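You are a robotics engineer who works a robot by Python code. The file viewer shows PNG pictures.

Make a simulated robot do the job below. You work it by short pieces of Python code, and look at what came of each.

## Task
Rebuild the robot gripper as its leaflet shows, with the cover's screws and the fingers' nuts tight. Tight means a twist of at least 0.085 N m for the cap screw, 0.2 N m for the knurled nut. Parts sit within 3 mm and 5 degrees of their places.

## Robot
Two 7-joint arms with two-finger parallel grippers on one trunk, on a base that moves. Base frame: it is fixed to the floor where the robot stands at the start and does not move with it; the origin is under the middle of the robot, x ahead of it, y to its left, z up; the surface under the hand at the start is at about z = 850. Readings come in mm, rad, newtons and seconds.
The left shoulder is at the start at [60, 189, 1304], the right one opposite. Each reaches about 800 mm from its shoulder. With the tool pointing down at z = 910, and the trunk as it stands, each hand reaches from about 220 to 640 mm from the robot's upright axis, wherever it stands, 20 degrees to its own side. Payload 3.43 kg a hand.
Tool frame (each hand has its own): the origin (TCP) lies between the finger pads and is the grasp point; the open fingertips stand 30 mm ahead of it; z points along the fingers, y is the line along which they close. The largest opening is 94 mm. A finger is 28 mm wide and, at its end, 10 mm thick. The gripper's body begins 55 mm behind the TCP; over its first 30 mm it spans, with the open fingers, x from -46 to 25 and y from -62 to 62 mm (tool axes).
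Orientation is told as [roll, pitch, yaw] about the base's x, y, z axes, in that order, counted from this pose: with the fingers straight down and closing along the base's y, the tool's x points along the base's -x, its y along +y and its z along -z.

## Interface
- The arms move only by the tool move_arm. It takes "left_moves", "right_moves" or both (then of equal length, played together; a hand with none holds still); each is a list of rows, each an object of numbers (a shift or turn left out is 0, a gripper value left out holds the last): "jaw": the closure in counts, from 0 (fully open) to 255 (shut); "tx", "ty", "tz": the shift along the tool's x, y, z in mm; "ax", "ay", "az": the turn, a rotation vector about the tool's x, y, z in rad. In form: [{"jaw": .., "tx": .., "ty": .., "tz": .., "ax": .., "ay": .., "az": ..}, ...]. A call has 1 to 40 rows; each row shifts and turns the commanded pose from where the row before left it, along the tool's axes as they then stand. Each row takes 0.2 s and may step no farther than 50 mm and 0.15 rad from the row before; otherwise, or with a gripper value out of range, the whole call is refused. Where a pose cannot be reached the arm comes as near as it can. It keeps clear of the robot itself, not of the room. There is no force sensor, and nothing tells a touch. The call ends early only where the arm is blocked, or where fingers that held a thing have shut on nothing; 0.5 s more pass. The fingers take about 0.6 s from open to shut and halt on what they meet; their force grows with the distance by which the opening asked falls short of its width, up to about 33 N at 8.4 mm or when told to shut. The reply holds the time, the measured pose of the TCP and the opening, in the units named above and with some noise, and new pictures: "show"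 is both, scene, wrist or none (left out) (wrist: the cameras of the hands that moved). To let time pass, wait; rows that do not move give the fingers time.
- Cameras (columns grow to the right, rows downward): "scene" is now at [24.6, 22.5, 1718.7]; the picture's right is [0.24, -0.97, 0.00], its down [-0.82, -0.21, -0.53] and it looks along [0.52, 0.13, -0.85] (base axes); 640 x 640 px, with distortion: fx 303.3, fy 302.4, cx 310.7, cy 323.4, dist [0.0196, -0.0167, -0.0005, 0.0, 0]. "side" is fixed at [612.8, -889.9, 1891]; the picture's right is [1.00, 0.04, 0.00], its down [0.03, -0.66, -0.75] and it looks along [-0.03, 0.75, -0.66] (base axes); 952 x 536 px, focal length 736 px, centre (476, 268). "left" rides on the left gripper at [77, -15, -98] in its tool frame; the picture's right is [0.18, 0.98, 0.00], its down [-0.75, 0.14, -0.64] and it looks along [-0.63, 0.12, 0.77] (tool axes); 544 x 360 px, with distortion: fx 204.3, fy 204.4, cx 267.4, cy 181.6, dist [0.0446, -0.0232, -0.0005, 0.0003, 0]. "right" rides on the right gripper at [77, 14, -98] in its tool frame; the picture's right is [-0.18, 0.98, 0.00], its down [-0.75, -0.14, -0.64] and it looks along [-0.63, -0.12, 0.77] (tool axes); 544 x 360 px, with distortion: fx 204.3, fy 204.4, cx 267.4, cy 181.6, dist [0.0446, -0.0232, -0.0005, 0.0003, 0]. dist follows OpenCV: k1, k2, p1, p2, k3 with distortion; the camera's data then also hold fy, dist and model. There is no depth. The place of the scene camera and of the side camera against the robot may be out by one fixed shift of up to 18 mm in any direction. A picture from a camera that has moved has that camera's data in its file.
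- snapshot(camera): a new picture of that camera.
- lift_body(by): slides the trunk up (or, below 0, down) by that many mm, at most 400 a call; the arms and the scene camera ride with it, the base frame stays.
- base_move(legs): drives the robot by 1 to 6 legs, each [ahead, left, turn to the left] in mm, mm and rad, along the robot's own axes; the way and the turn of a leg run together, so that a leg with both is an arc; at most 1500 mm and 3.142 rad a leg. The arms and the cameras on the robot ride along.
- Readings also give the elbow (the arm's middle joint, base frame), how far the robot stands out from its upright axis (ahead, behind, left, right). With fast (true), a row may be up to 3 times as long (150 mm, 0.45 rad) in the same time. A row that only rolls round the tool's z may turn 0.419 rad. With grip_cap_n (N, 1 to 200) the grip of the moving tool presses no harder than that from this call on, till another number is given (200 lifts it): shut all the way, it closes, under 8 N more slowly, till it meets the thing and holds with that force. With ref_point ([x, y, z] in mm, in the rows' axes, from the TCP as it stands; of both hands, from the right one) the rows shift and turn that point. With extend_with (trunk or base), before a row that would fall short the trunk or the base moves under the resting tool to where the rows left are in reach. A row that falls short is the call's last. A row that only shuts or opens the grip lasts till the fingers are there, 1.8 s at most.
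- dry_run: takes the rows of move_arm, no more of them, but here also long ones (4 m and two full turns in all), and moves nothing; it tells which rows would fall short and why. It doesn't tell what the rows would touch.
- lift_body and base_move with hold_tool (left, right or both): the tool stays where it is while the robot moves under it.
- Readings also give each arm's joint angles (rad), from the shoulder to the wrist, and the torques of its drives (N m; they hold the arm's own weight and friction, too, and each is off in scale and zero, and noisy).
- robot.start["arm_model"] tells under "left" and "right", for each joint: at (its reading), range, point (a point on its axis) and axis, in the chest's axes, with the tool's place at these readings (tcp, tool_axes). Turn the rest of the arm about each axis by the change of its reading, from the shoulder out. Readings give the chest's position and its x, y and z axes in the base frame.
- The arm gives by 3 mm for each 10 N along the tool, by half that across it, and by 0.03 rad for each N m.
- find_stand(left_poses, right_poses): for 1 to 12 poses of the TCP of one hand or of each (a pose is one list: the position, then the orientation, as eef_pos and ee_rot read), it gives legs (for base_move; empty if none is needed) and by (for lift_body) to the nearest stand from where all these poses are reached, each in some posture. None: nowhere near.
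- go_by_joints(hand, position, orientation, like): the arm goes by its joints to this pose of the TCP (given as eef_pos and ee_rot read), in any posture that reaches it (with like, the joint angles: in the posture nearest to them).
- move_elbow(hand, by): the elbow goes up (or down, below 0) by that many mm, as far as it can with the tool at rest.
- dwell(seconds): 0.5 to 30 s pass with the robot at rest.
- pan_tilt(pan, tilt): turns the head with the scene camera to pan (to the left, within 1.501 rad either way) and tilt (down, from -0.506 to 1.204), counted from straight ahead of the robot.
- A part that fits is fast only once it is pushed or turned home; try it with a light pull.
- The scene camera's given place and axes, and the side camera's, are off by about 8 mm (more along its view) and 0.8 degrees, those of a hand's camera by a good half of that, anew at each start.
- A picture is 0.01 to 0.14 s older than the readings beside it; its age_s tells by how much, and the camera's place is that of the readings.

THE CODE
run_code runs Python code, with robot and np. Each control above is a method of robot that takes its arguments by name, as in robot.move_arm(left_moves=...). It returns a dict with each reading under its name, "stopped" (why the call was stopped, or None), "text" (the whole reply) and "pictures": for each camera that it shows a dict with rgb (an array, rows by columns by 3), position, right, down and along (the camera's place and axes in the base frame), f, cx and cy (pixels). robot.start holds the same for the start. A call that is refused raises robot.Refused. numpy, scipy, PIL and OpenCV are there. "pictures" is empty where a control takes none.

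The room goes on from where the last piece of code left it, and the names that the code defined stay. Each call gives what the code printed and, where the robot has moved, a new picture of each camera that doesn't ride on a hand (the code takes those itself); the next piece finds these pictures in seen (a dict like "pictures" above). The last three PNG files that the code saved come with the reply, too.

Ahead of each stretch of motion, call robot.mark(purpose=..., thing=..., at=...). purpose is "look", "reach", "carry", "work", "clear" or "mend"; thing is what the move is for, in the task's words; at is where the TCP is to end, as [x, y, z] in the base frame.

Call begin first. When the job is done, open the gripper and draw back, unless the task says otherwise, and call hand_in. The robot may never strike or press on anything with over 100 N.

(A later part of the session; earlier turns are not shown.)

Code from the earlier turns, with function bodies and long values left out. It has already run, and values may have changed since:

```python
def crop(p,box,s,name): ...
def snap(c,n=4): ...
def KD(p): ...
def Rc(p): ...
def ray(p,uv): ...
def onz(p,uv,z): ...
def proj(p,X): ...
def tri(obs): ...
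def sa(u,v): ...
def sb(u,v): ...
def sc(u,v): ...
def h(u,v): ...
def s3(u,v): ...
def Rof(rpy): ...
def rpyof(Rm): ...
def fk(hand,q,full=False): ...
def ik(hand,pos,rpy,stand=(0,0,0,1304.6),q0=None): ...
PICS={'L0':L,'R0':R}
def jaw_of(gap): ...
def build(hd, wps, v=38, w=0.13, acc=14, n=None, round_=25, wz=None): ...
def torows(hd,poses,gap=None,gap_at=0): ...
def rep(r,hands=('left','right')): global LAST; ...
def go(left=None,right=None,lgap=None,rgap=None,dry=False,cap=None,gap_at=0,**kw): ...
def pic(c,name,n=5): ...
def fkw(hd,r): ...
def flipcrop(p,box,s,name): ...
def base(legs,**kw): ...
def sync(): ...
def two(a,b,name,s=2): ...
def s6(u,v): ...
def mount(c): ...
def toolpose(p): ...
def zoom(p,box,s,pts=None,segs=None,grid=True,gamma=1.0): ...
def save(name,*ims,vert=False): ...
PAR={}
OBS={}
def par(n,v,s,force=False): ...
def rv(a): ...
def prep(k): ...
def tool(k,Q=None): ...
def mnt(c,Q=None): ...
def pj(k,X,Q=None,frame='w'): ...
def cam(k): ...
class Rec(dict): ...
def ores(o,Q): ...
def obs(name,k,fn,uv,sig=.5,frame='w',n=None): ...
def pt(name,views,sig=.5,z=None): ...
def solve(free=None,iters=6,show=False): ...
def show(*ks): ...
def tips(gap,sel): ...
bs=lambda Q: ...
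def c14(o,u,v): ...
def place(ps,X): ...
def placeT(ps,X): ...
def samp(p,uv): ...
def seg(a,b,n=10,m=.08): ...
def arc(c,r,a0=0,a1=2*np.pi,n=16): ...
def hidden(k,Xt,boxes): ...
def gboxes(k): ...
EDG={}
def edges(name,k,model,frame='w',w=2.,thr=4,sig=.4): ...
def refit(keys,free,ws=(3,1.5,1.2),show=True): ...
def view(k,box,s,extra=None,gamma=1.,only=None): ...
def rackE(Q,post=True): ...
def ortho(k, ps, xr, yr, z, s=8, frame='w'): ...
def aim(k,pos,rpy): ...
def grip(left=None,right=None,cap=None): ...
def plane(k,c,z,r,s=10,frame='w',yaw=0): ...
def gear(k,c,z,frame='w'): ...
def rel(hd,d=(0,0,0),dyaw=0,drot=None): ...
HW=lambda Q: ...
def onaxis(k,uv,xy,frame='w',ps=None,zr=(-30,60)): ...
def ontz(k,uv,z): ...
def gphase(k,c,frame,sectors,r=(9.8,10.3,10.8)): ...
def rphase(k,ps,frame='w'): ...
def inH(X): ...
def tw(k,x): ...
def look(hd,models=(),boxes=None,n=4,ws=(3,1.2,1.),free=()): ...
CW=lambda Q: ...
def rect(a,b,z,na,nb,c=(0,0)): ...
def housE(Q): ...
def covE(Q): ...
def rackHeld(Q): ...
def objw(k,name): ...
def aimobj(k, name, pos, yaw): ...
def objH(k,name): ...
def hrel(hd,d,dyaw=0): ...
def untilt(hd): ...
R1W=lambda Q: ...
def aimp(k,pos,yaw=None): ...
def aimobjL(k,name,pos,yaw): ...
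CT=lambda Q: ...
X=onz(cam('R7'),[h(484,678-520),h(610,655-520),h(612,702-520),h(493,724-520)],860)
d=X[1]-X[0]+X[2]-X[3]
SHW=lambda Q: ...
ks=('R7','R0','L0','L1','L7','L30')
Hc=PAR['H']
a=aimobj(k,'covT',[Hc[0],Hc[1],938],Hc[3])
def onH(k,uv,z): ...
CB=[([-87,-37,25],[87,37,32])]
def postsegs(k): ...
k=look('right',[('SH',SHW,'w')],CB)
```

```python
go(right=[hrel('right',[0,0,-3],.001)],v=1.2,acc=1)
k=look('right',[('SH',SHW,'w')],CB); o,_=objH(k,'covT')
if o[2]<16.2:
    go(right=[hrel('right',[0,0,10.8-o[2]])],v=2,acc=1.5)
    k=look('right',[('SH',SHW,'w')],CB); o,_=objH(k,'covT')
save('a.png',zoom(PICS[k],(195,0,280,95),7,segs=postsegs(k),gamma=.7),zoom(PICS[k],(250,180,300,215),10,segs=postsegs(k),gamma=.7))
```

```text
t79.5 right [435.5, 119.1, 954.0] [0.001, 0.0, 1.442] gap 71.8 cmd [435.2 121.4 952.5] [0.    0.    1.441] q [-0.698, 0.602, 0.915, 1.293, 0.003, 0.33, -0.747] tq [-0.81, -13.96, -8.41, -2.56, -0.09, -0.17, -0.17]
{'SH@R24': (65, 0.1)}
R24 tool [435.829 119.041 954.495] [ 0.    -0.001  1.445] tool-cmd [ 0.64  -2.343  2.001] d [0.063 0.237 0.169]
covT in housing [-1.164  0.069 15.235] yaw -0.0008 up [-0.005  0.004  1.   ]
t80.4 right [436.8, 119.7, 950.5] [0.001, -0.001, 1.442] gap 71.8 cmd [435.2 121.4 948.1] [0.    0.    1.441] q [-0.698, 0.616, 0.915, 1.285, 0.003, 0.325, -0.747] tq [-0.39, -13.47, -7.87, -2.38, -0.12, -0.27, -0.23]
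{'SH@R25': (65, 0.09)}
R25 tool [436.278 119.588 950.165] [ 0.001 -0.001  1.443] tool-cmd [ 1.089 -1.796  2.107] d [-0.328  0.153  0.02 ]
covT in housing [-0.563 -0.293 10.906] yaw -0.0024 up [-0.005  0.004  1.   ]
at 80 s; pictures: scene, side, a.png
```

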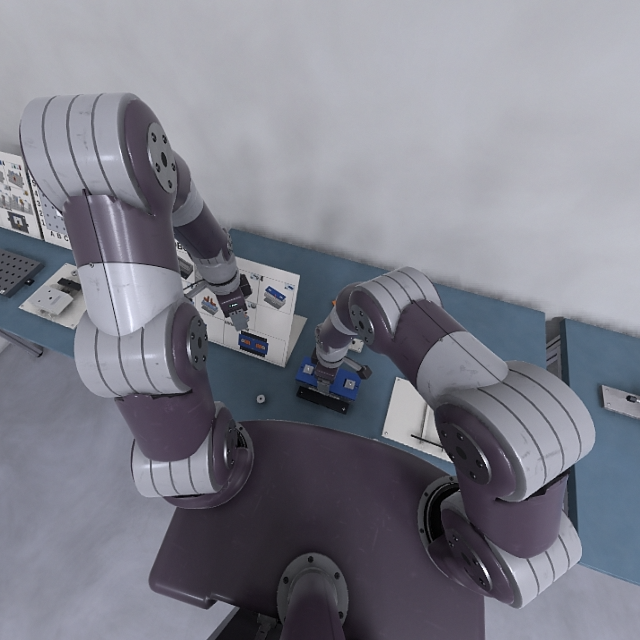

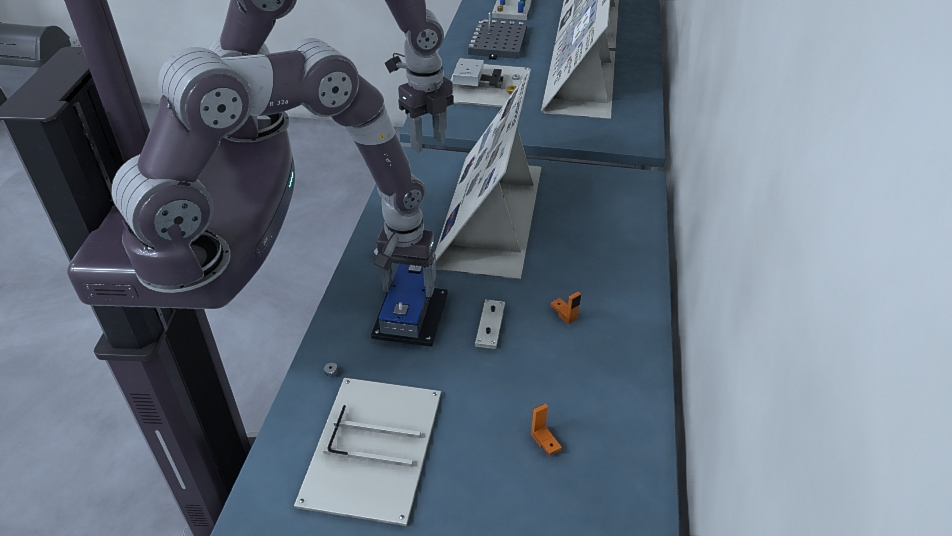

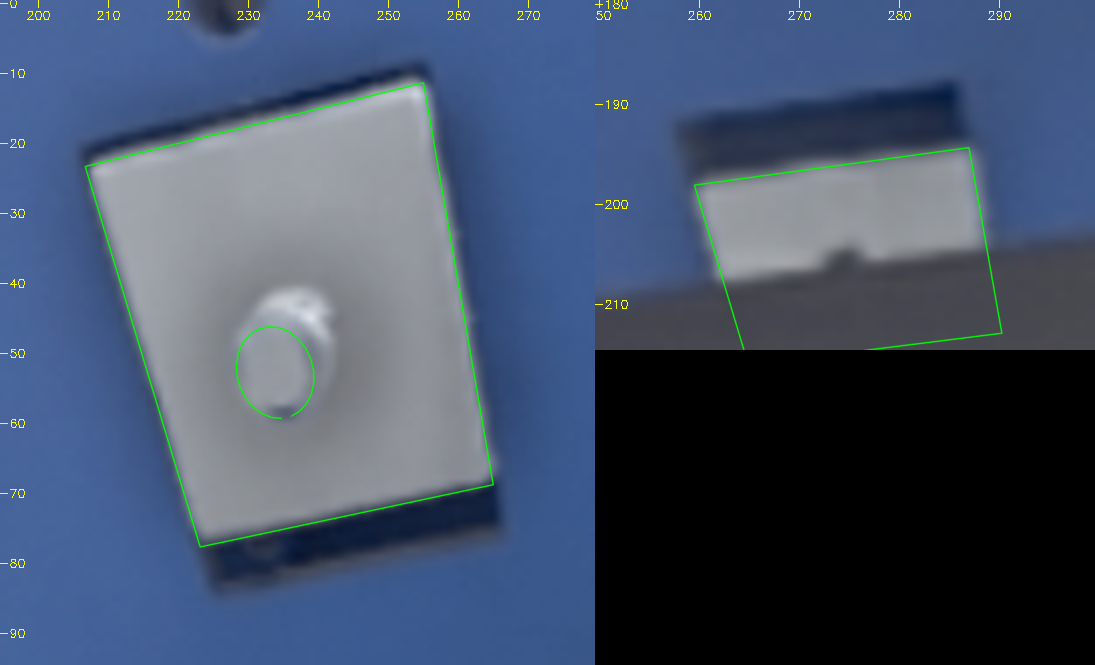

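```python
go(right=[hrel('right',[.35,.4,-.6],.001),hrel('right',[.35,.4,-3],.001)],v=1,acc=1,round_=.2)
k=look('right',[('SH',SHW,'w')],CB); o,_=objH(k,'covT')
save('a.png',zoom(PICS[k],(195,0,280,95),7,segs=postsegs(k),gamma=.7),zoom(PICS[k],(250,180,300,215),10,segs=postsegs(k),gamma=.7))
```

```text
t81.5 right [435.6, 121.0, 944.5] [0.001, 0.002, 1.449] gap 71.8 cmd [434.8 121.8 945.1] [0.    0.    1.442] q [-0.7, 0.634, 0.915, 1.272, 0.003, 0.323, -0.75] tq [-1.33, -13.6, -8.96, -2.62, -0.28, -0.25, -0.2]
{'SH@R26': (65, 0.1)}
R26 tool [435.684 120.106 945.368] [0.002 0.002 1.449] tool-cmd [ 0.846 -1.677  0.309] d [ 0.034 -0.375  0.412]
covT in housing [-0.203  0.394  6.112] yaw 0.0038 up [-0.003  0.007  1.   ]
at 82 s; pictures: scene, side, a.png
```

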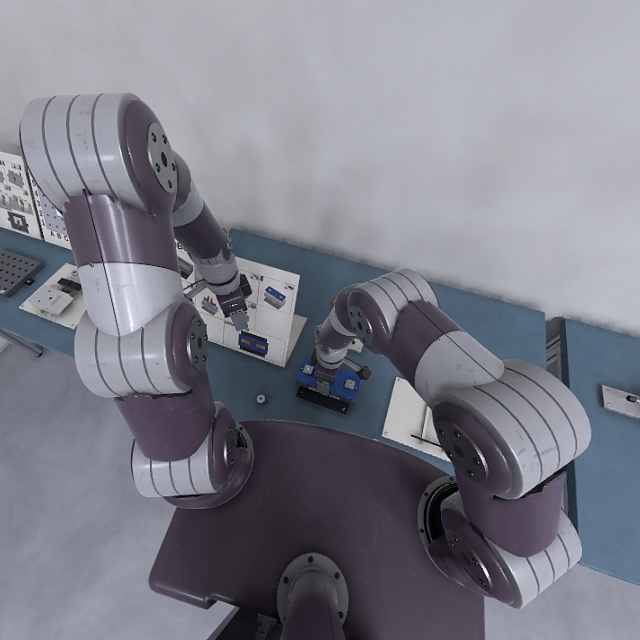

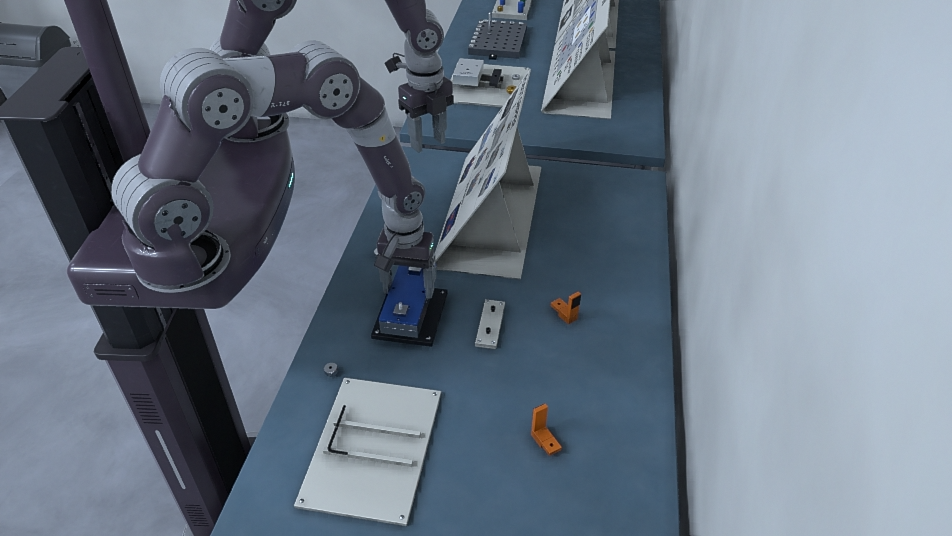

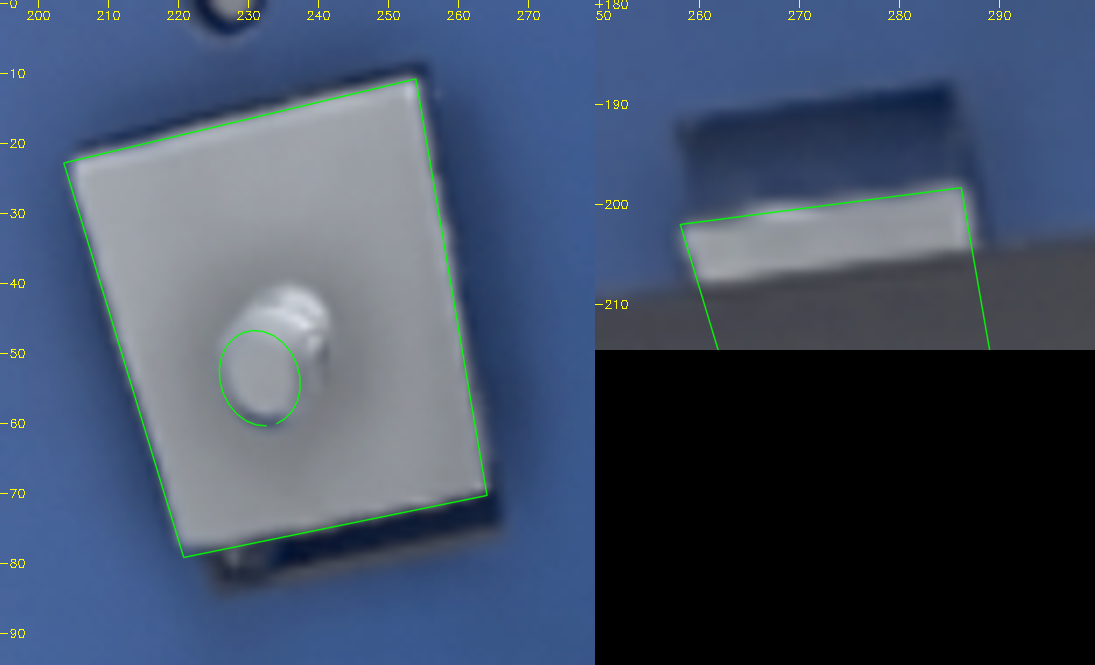

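```python
go(right=[hrel('right',[0,-.1,-3],-.002)],v=1.2,acc=1)
k=look('right',[('SH',SHW,'w'),('covT2',CT,'t')],CB); o,_=objH(k,'covT'); OBS.pop('covT2@'+k)
for nm,o in dict(scrR=[(cam('R21'),(90.3,111.3)),(cam('R7'),h(518,700-520)),(cam('L1'),(480-(1372+.5)/3.5-.5,290-(686+.5)/3.5-.5))],scrL=[(cam('R21'),(129.3,162.5)),(cam('R7'),h(581,688-520)),(cam('L1'),(480-(1254+.5)/3.5-.5,290-(649+.5)/3.5-.5))]).items(): print(nm,tri(o))
save('a.png',zoom(PICS[k],(65,95,145,180),9),zoom(PICS[k],(195,0,280,95),6,gamma=.7))
```

```text
t82.5 right [435.3, 120.9, 945.0] [-0.002, 0.0, 1.449] gap 71.8 cmd [434.9 121.8 942.1] [0.   0.   1.44] q [-0.702, 0.639, 0.915, 1.269, -0.002, 0.318, -0.744] tq [-0.68, -12.67, -6.82, -1.7, -0.14, -0.35, -0.39]
{'SH@R27': (65, 0.09), 'covT2@R27': (111, 0.2)}
R27 tool [435.287 120.595 944.757] [-0.001  0.     1.449] tool-cmd [ 0.35  -1.175  2.698] d [-0.348 -0.395 -0.662]
covT in housing [0.278 0.758 5.499] yaw 0.0037 up [-0.007  0.006  1.   ]
scrR (array([590.982,  68.131, 869.089]), [array([ 0.4, -0.1]), array([0.1, 0.1]), array([-0.2,  0.1])])
scrL (array([598.835, 128.138, 869.973]), [array([-0.1,  0.2]), array([-0.1,  0.2]), array([ 0.1, -0.2])])
at 83 s; pictures: scene, side, a.png
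```

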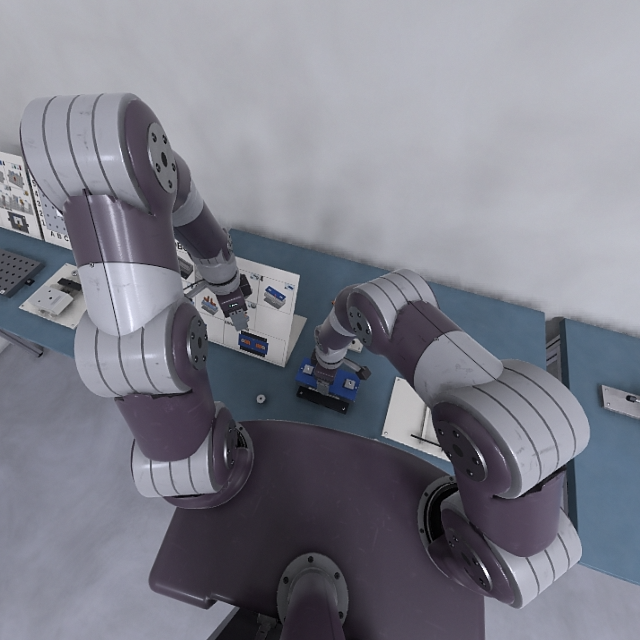

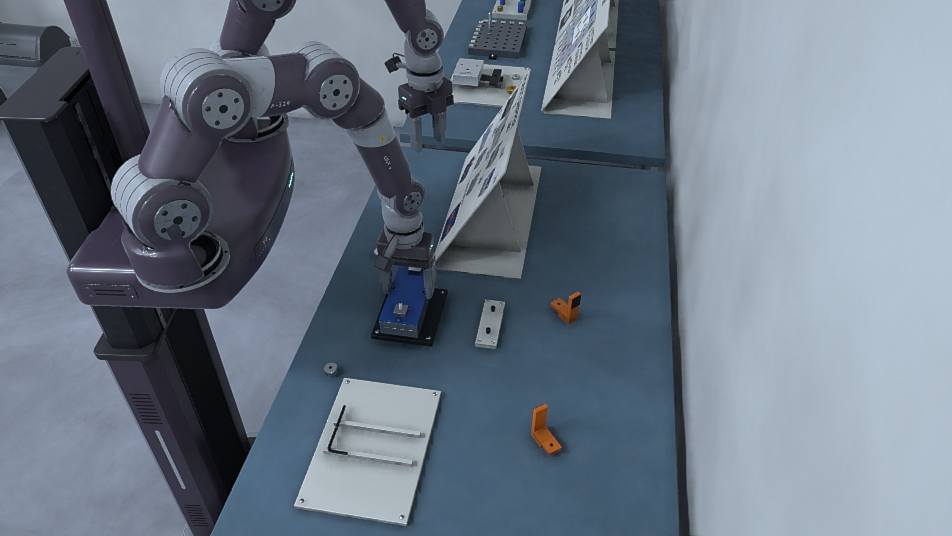

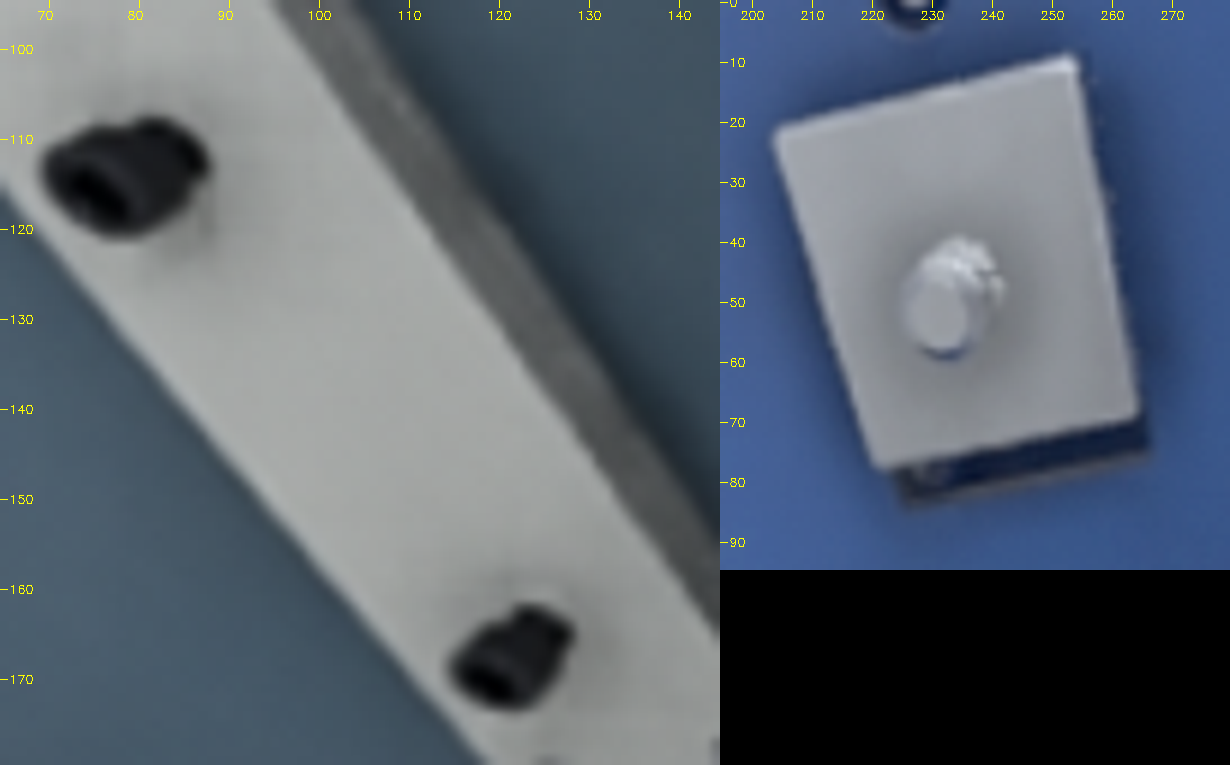

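```python
robot.mark(purpose='clear',thing='cover',at=[445,119,1000])
grip(right=86)
go(right=[rel('right',[0,0,30]),rel('right',[12,-4,55],.1)])
par('C2',[*PAR['H'][:2],PAR['H'][2]+5,PAR['H'][3]],[.6,.6,.6,.005]); C2W=lambda Q:place(Q['C2'],covE(Q))
def covF(Q):
    a,b,wc,wa,wb,e,r,dx,dr=Q['cv']
    return np.concatenate([rect(a,b,0,42,18),arc([0,e,0],r,n=10),arc([0,-e,0],r,n=10)])
C2W=lambda Q:place(Q['C2'],covF(Q))
kc=look('right',[('SH',SHW,'w'),('C2',C2W,'w')],free=['C2']); show('C2'); print(inH(PAR['C2'][:3]))
robot.mark(purpose='reach',thing='cap screw',at=[591,68,896])
go(right=[([540,85,985],[0,0,2.0]),([590,69.5,925],[0,0,2.3])],rgap=24)
k=look('right',[('SH',SHW,'w')])
save('a.png',view(kc,(170,0,330,185),5),view(k,(215,85,315,185),9))
```

```text
t83.3 right [435.8, 120.4, 942.6] [-0.001, 0.0, 1.449] gap 85.7 cmd [434.9 121.8 942.1] [0.   0.   1.44] q [-0.702, 0.642, 0.915, 1.267, -0.002, 0.316, -0.744] tq [-1.38, -13.81, -7.18, -1.84, -0.16, -0.11, -0.15]
t84.4 right [448.1, 116.9, 999.8] [-0.002, -0.002, 1.55] gap 85.7 cmd [446.9 117.8 997.1] [0.   0.   1.54] q [-0.67, 0.489, 0.878, 1.36, 0.003, 0.41, -0.881] tq [-1.26, -12.43, -8.35, -2.8, -0.15, 0.05, -0.13]
{'SH@R28': (68, 0.1), 'C2@R28': (116, 0.19)}
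R28 tool [449.1   116.01  998.658] [-0.002 -0.003  1.549] tool-cmd [ 2.163 -1.76   1.599] d [ 0.186 -0.515 -0.097]
C2 [436.22  119.032 919.029   1.442] sd [0.24  0.263 0.375 0.002]
[-0.025 -0.234  5.725]
t86.5 right [592.6, 67.7, 925.1] [0.001, 0.0, 2.312] gap 23.9 cmd [590.   69.5 925. ] [0.  0.  2.3] q [-0.403, 1.044, 0.609, 0.869, -0.002, 0.62, -1.902] tq [-1.84, -17.12, -8.36, -3.05, -0.18, -0.16, -0.14]
{'SH@R29': (32, 0.09)}
R29 tool [592.208  68.876 926.353] [0.002 0.    2.311] tool-cmd [ 2.208 -0.624  1.353] d [0.29  0.774 0.259]
at 86 s; pictures: scene, side, a.png
```

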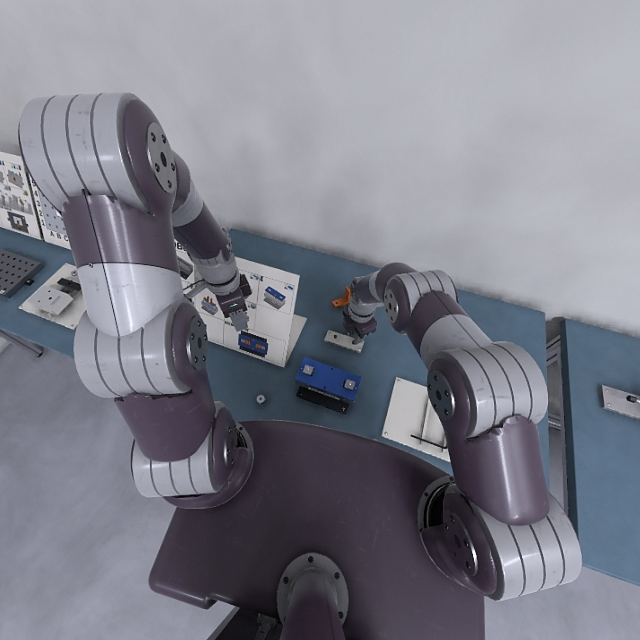

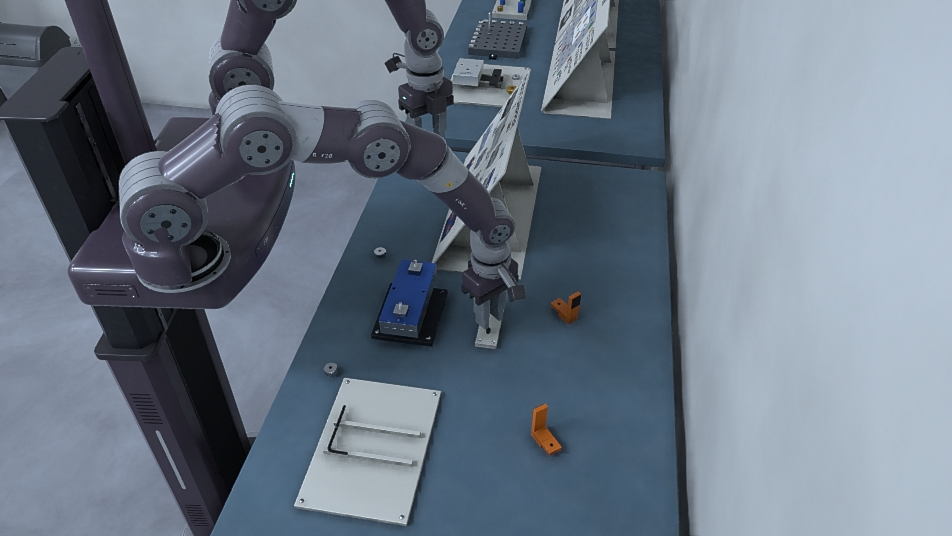

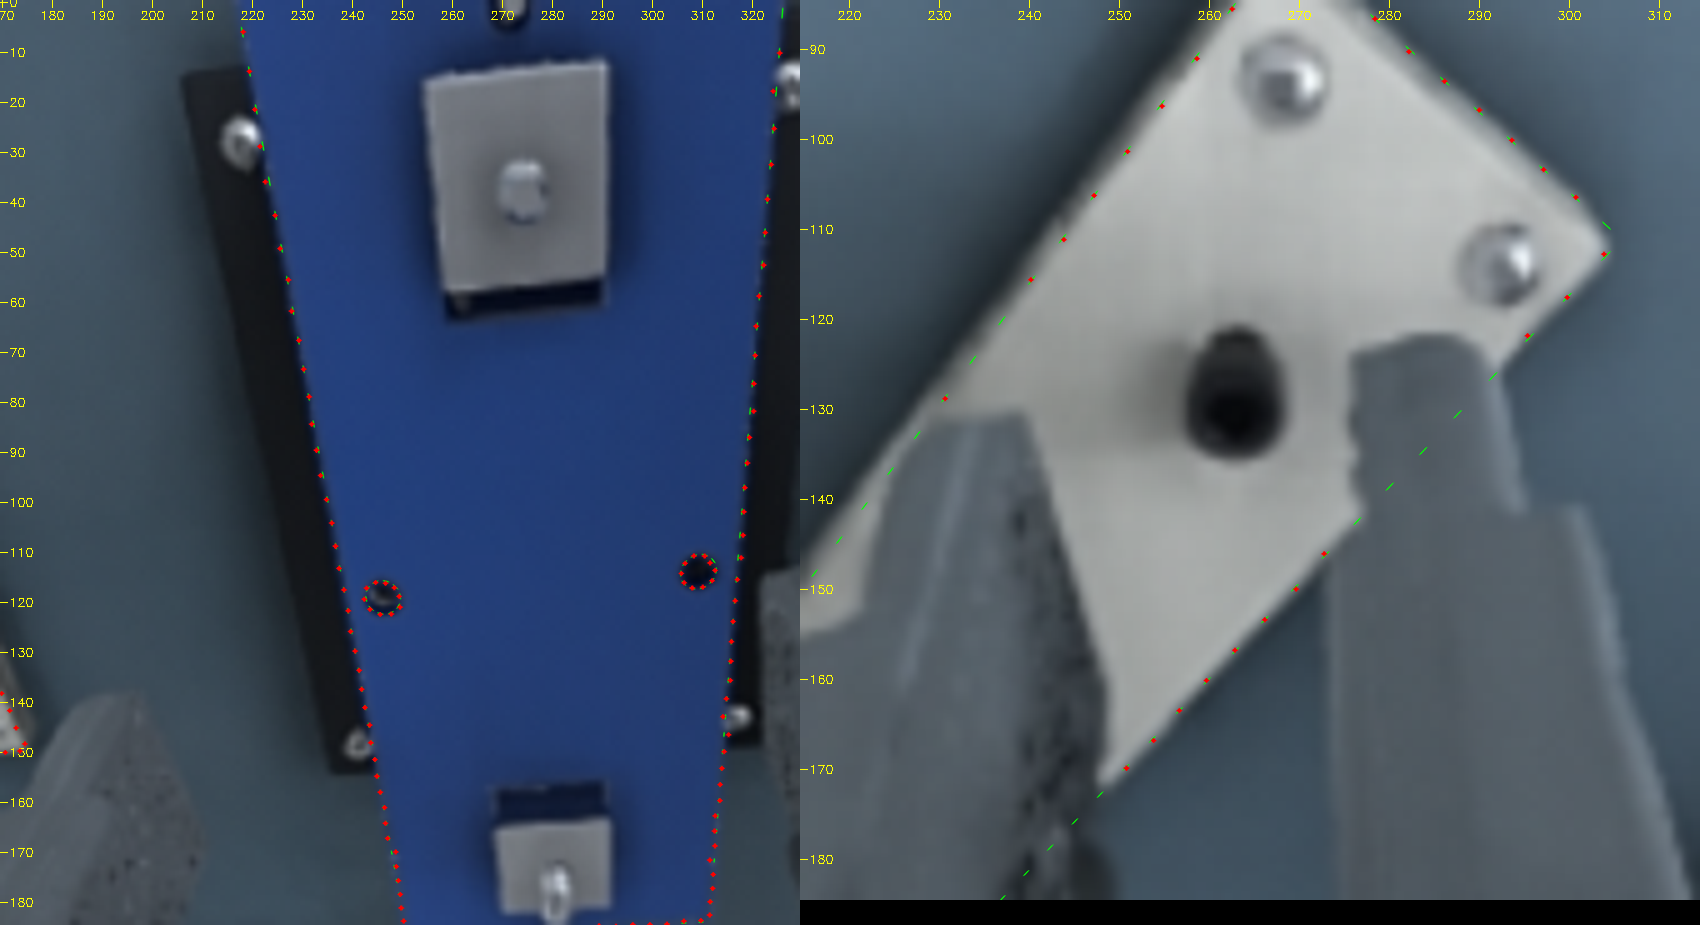

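```python
def cylsil(campos,c,r,hgt,near=(.75,1.45),n=10):
    # c: centre of the top face (z up)
    a=np.arctan2(c[1]-campos[1],c[0]-campos[0]); b=np.array(c)-[0,0,hgt]; E=[arc(c,r,a-1.5,a+1.5,n)]
    for s in(-1,1):
        d=r*np.array([np.cos(a+s*1.6),np.sin(a+s*1.6),0]); E.append(seg(c+d,b+d,3,.2))
        if near: E.append(arc(b,r,a+np.pi+s*near[0],a+np.pi+s*near[1],3))
    return np.concatenate(E)
par('sd',[4.25,5],[.4,.7]); par('scrR',[591,68.1,871],2); par('scrL',[598.8,128.1,871],2)
keys=[]
for nm,ks in dict(scrR=['R21','R27','R28','R29'],scrL=['R21','R27','R28','L30']).items():
    for kk in ks:
        cp=cam(kk)['position']; edges(nm,kk,lambda Q,cp=cp,nm=nm:cylsil(cp,Q[nm],*Q['sd'],near=(1.0,1.5)),sig=.3,thr=15); keys.append(nm+'@'+kk)
refit(keys,['scrR','scrL','sd'],ws=(2.5,1.5,1))
solve(); show('scrR','scrL','sd','SH','sh','m_right','C2','H','cv','d_R29'); print(tool('R29')[0])
save('a.png',view('R29',(245,112,280,145),14),view('R27',(62,98,97,131),14))
```

```text
{'scrR@R21': (22, 0.09), 'scrR@R27': (22, 0.1), 'scrR@R28': (22, 0.1), 'scrR@R29': (14, 0.4), 'scrL@R21': (22, 0.1), 'scrL@R27': (22, 0.09), 'scrL@R28': (22, 0.11), 'scrL@L30': (10, 0.08)}
scrR [590.869  68.964 870.715] sd [0.269 0.234 0.448]
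scrL [598.362 128.256 870.826] sd [0.355 0.235 0.503]
sd [4.605 5.234] sd [0.036 0.232]
SH [594.407  98.284 860.32    1.439] sd [0.245 0.224 0.431 0.001]
sh [60.111 20.047] sd [0.106 0.047]
m_right [-3.686   3.7207 -4.2443 -0.0001 -0.0032  0.0035] sd [0.196 0.155 0.328 0.001 0.001 0.001]
C2 [436.284 119.304 918.844   1.442] sd [0.262 0.315 0.443 0.002]
H [435.955 119.106 913.267   1.441] sd [0.127 0.131 0.377 0.001]
cv [84.534 35.855 57.907 14.841 12.495 28.887  3.194 78.854  2.524] sd [0.209 0.076 0.13  0.049 0.049 0.097 0.054 0.279 0.2  ]
d_R29 [-0.0088  0.6195 -0.1865  0.0001 -0.      0.    ] sd [0.322 0.323 0.522 0.001 0.001 0.001]
[591.909  68.722 925.908]
at 86 s; pictures: a.png
```

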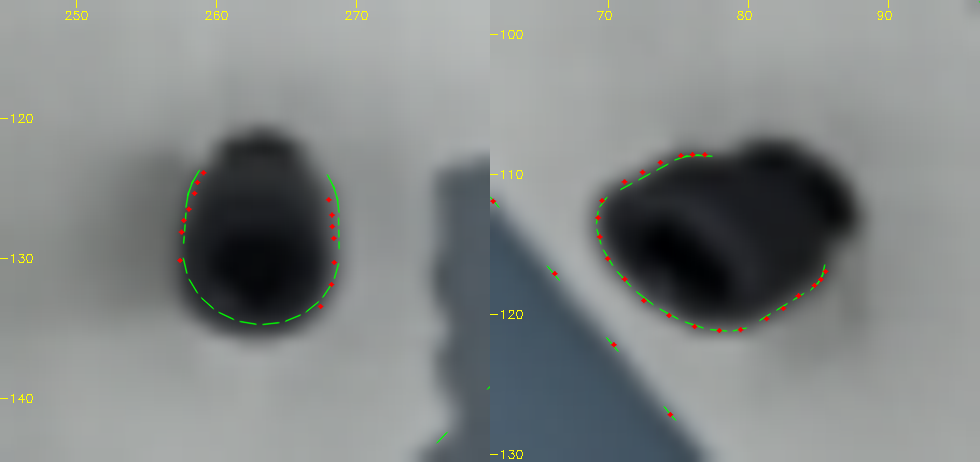

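```python
OBS.pop('SH@R29'); EDG.pop('SH@R29')
refit(['scrR@R29'],['d_R29'],ws=(3,2,1)); refit(keys,None,ws=(1.2,))
show('scrR','sd','d_R29'); print(tool('R29')[0])
s_=PAR['scrR']
go(right=[aimp('R29',[s_[0],s_[1],s_[2]-4.2+30])],v=10,acc=4)
def headmodel(k,nm):
    cp=cam(k)['position']; return lambda Q:cylsil(cp,Q[nm],*Q['sd'],near=(1.0,1.5))
k=look('right'); edges('scrR',k,headmodel(k,'scrR'),sig=.3,thr=15); refit(['scrR@'+k],['d_'+k],ws=(3,2,1))
print('head in tool',(PAR['scrR']-tool(k)[0])@tool(k)[1])
edges('SH',k,SHW,sig=.8,thr=15,w=1.); solve(['d_'+k]);print('head in tool',(PAR['scrR']-tool(k)[0])@tool(k)[1],PAR['d_'+k])
save('a.png',view(k,(215,85,315,185),8))
```

```text
{'scrR@R29': (22, 0.09)}
{'scrR@R21': (22, 0.08), 'scrR@R27': (22, 0.09), 'scrR@R28': (22, 0.07), 'scrR@R29': (22, 0.11), 'scrL@R21': (22, 0.1), 'scrL@R27': (22, 0.05), 'scrL@R28': (22, 0.1), 'scrL@L30': (10, 0.05)}
scrR [590.364  68.971 871.236] sd [0.407 0.24  0.548]
sd [4.604 5.219] sd [0.035 0.228]
d_R29 [-0.2657 -0.2604  0.1413 -0.      0.      0.    ] sd [0.491 0.368 0.628 0.001 0.001 0.001]
[591.652  67.842 926.235]
t87.8 right [590.4, 69.9, 895.6] [0.0, 0.001, 2.306] gap 23.9 cmd [588.7  70.6 895.8] [0.  0.  2.3] q [-0.408, 1.143, 0.59, 0.81, -0.002, 0.597, -1.897] tq [-1.3, -16.98, -7.89, -2.92, -0.07, -0.13, -0.14]
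R30 tool [589.778  69.817 895.752] [-0.    -0.     2.308] tool-cmd [ 1.066 -0.812 -0.048] d [0. 0. 0.]
{'scrR@R30': (7, 0.1)}
head in tool [ 0.365  0.421 24.162]
head in tool [ 0.228  0.381 24.356] [ 0.712 -0.426 -0.16  -0.    -0.     0.   ]
at 88 s; pictures: scene, side, a.png
```

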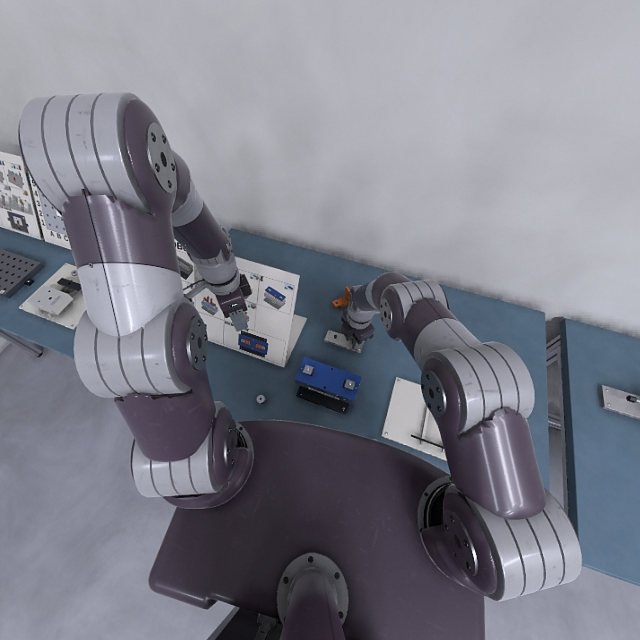

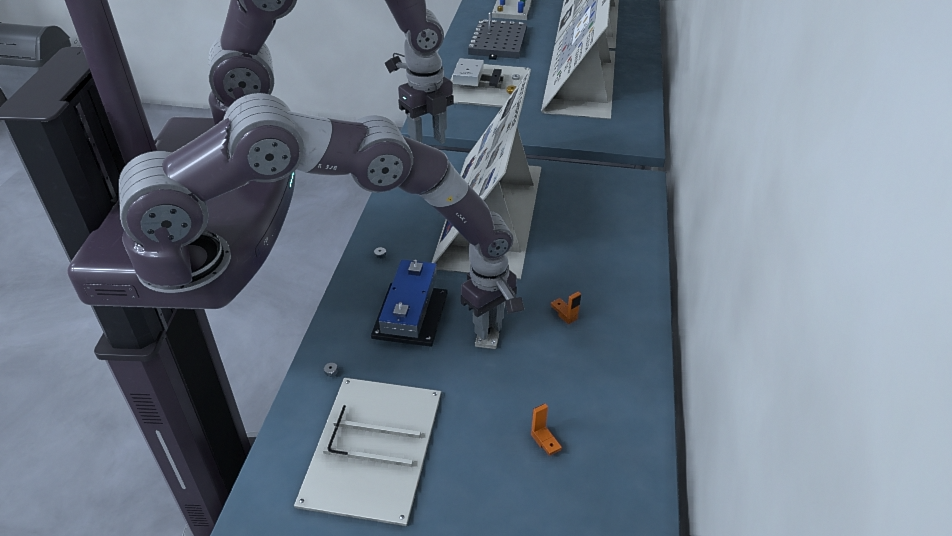

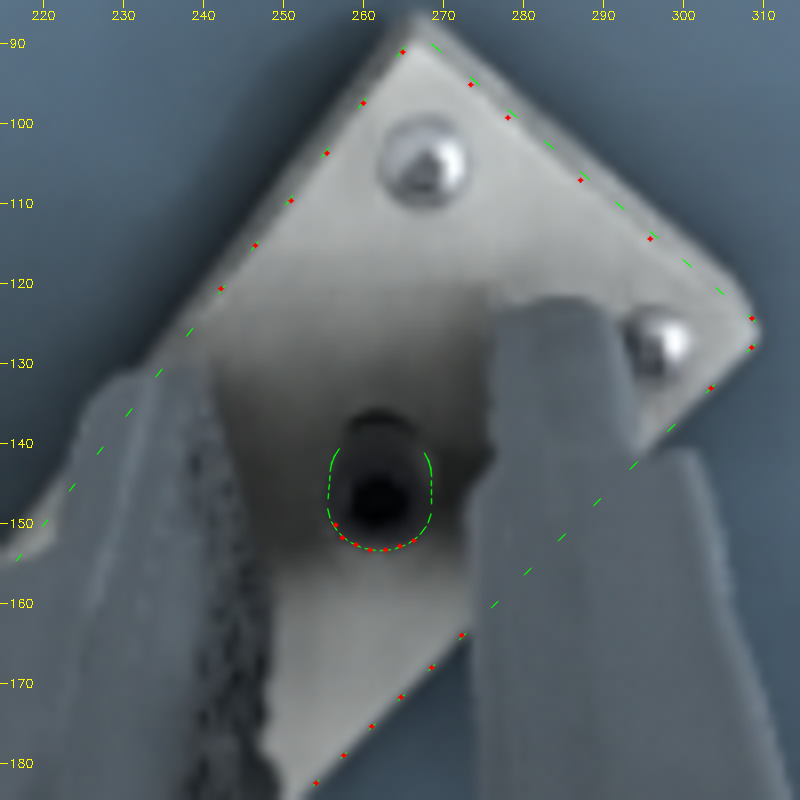

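```python
OBS.pop('SH@R30')
grip(right=0,cap=22)
C2=PAR['C2']; holeN=place(C2,[0,29,0]); holeF=place(C2,[0,-29,0]); print(holeN,holeF)
robot.mark(purpose='carry',thing='cap screw',at=[*holeN[:2],958])
go(right=[rel('right',[0,0,22]),([560,78,975],[0,0,2.6])],acc=6,v=25,round_=8)
k=look('right')
save('a.png',zoom(PICS[k],(230,105,295,170),12,gamma=.7))
```

```text
t89.2 right [590.3, 69.9, 895.7] [0.0, 0.006, 2.306] gap 8.9 cmd [588.7  70.6 895.8] [0.  0.  2.3] q [-0.408, 1.14, 0.593, 0.813, -0.007, 0.59, -1.892] tq [-0.96, -17.03, -8.65, -3.24, -0.16, -0.03, -0.08]
[407.532 123.07  918.806] [465.052 115.623 918.806]
t91.1 right [563.1, 77.4, 976.0] [0.001, 0.007, 2.609] gap 8.9 cmd [560.  78. 975.] [0.  0.  2.6] q [-0.45, 0.805, 0.689, 1.058, -0.009, 0.586, -2.15] tq [-0.87, -15.05, -8.9, -2.9, -0.07, -0.08, -0.1]
R31 tool [562.649  77.153 976.589] [0.001 0.006 2.609] tool-cmd [ 2.649 -0.847  1.589] d [0. 0. 0.]
at 91 s; pictures: scene, side, a.png
```

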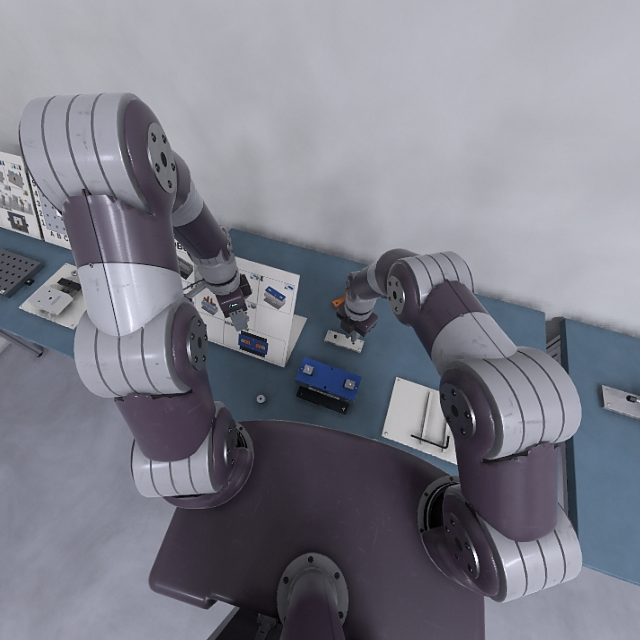

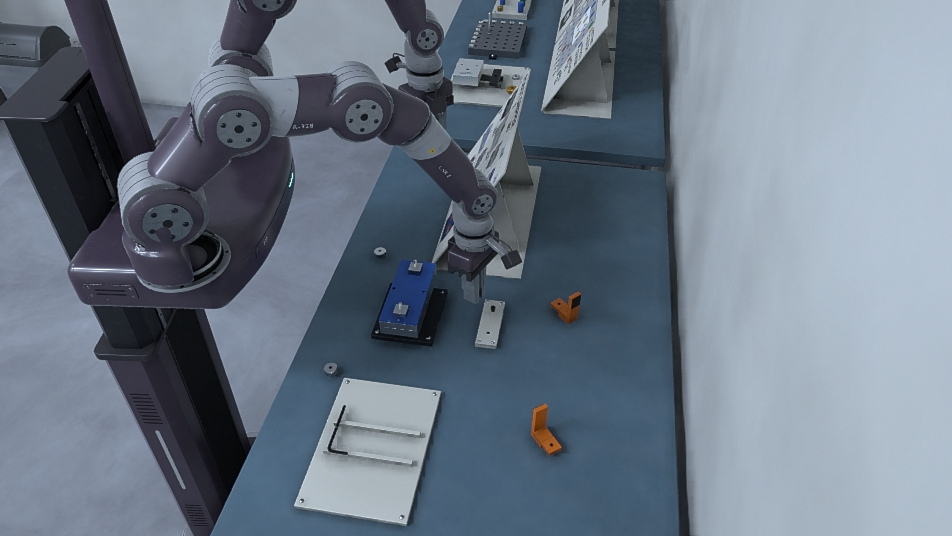

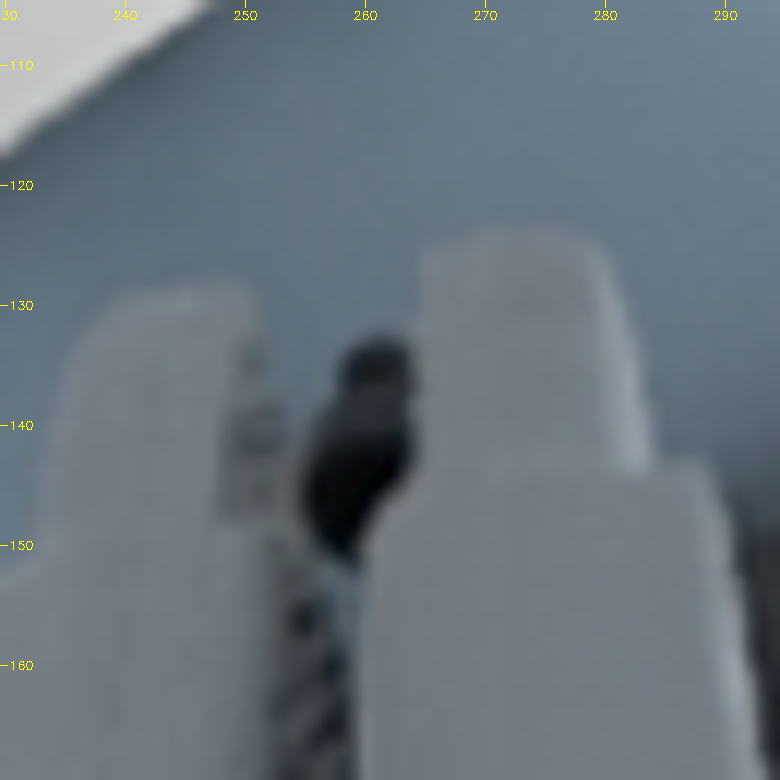

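```python
def screwsil(k,top,tip,rh=4.45,rs=2.55):
    o=mnt(PICS[k]['cam'])[0]; a=np.arctan2(-o[1],-o[0])
    E=[arc(top,rh,a+.5,a+1.6,6),arc(tip,rs,a+np.pi-1.5,a+np.pi+1.1,10)]
    return np.concatenate(E)
print('head',ontz(k,[(260.8,146)],24.3),[ontz(k,[(261.2,135.5)],z) for z in(37,39.5,41.5,45.5)])
par('sTop',[1,0,24.3],[2,1,.01]); par('sTip',[1,0,39.5],[3,2,.01])
SCT=lambda Q:screwsil('R31',Q['sTop'],Q['sTip'])
PICS[k]['read']['right_finger_gap']=14
edges('scT',k,SCT,frame='t',sig=.3,thr=8); refit(['scT@'+k],['sTop','sTip'],ws=(1.5,1,.8)); show('sTop','sTip')
PICS[k]['read']['right_finger_gap']=8.9
k31=k
kw=dict(right=[([490,108,985],[0,0,3.1]),([holeF[0]-1.5,holeF[1]+1,968],[0,0,3.45])])
go(dry=True,**kw); go(**kw)
k=look('right',[('C2',C2W,'w')],[([-15,-8,10],[15,8,42])])
print('tip - hole',tw(k,PAR['sTip'])-holeF)
save('a.png',view(k31,(245,120,280,160),14,gamma=.7),view(k,(235,105,290,160),12,gamma=.7))
save('b.png',view(k,(100,40,420,220),3))
```

```text
head [ 1.792 -0.128 24.3  ] [array([ 3.273,  0.186, 37.   ]), array([ 2.016, -0.138, 39.5  ]), array([ 1.01 , -0.397, 41.5  ]), array([-1.003, -0.915, 45.5  ])]
{'scT@R31': (16, 0.09)}
sTop [ 1.252 -0.162 24.3  ] sd [0.301 0.121 0.01 ]
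sTip [ 1.684 -0.233 39.5  ] sd [0.102 0.125 0.01 ]
9 every row is in reach
t93.4 right [466.4, 114.6, 967.5] [-0.001, -0.001, -2.827] gap 8.9 cmd [463.6 116.6 968. ] [ 0.     0.    -2.833] q [-0.642, 0.606, 0.894, 1.23, -0.002, 0.408, -2.81] tq [-1.22, -13.34, -8.45, -2.81, -0.14, -0.02, -0.14]
{'C2@R32': (73, 0.19)}
R32 tool [466.128 114.605 968.566] [-0.001 -0.001 -2.827] tool-cmd [ 2.576 -2.018  0.566] d [ 0.962 -0.144  0.589]
tip - hole [ 2.554 -0.249 10.259]
at 93 s; pictures: scene, side, a.png, b.png
```

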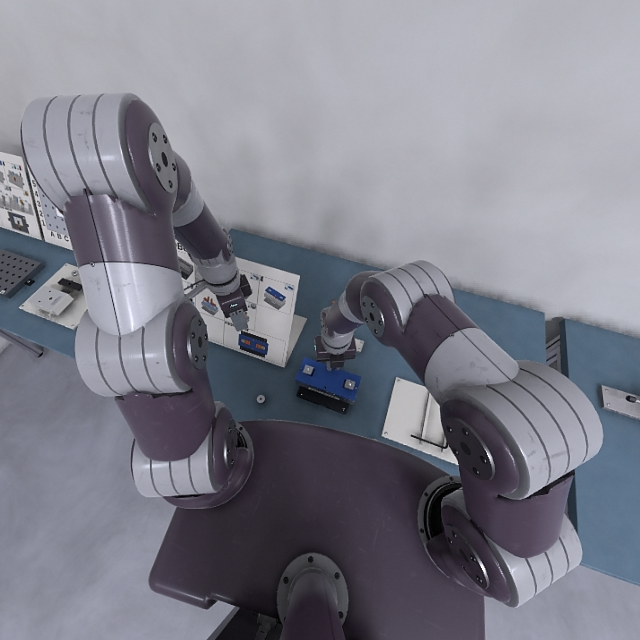

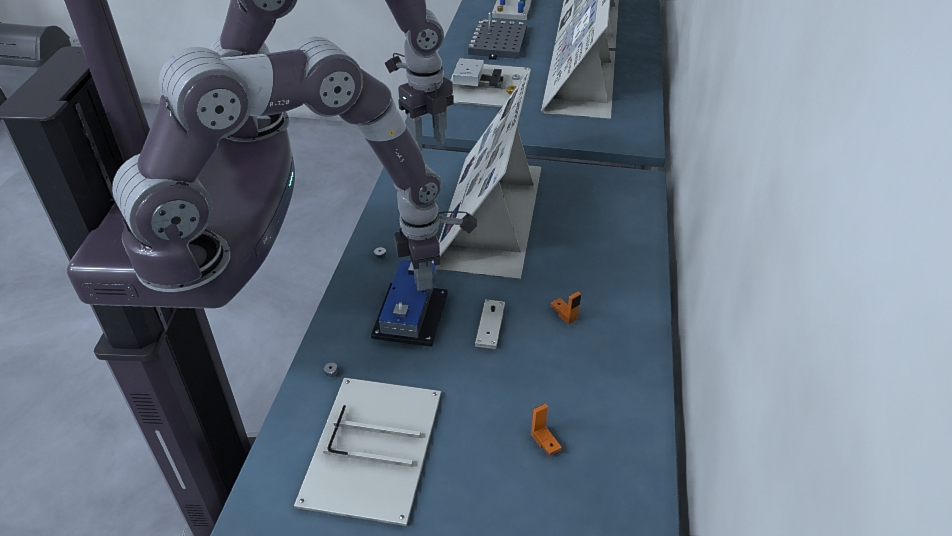

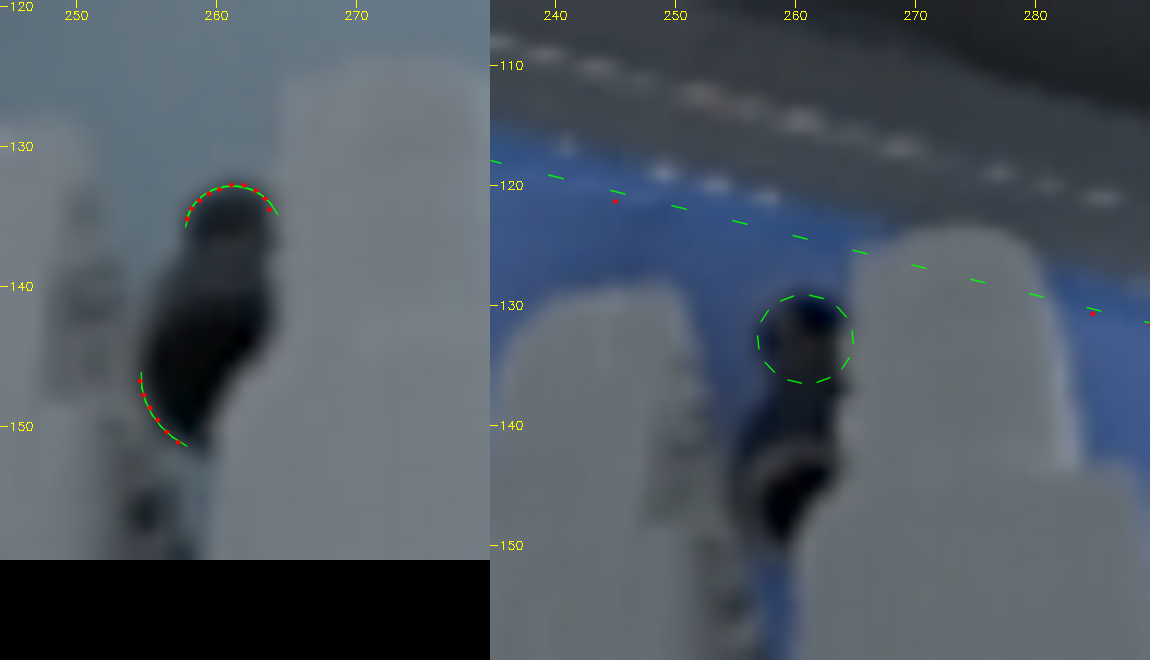

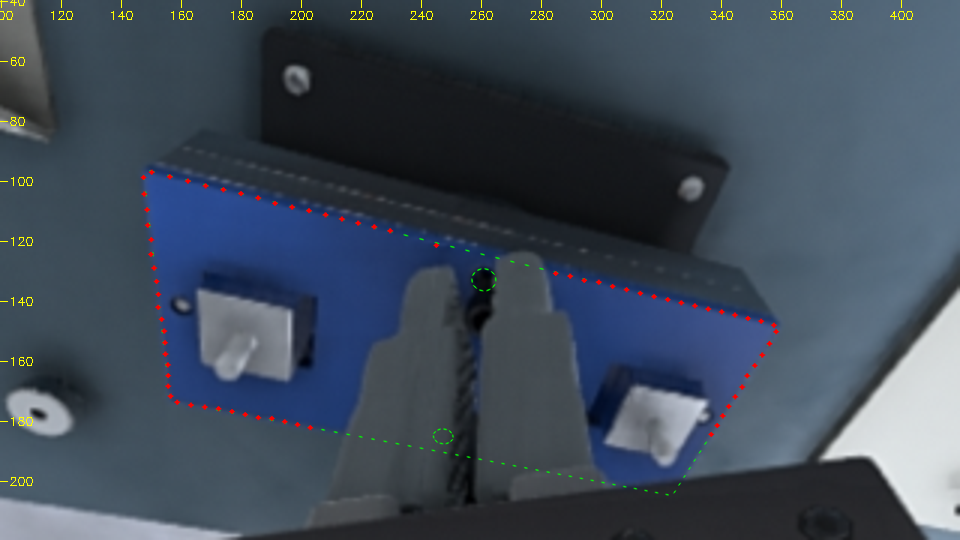

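```python
sT=np.array([1.35,-.3,40.2]); SB=[([-15,-8,10],[15,8,42])]
e=tw(k,sT)-holeF
go(right=[rel('right',[-e[0],-e[1],2-e[2]])],v=3,acc=2)
k=look('right',[('C2',C2W,'w')],SB); e=tw(k,sT)-holeF; print('tip - hole',e)
```

```text
t94.4 right [461.6, 116.4, 961.7] [0.0, -0.001, -2.829] gap 8.9 cmd [461.3 116.9 960.4] [ 0.     0.    -2.833] q [-0.649, 0.621, 0.899, 1.223, -0.003, 0.394, -2.801] tq [-1.16, -13.93, -7.85, -2.43, -0.04, -0.06, -0.17]
{'C2@R33': (72, 0.12)}
R33 tool [463.166 115.198 961.765] [-0.001 -0.001 -2.829] tool-cmd [ 1.829 -1.714  1.324] d [ 1.043 -0.373 -0.145]
tip - hole [-0.732  0.289  2.758]
at 94 s; pictures: scene, side
```

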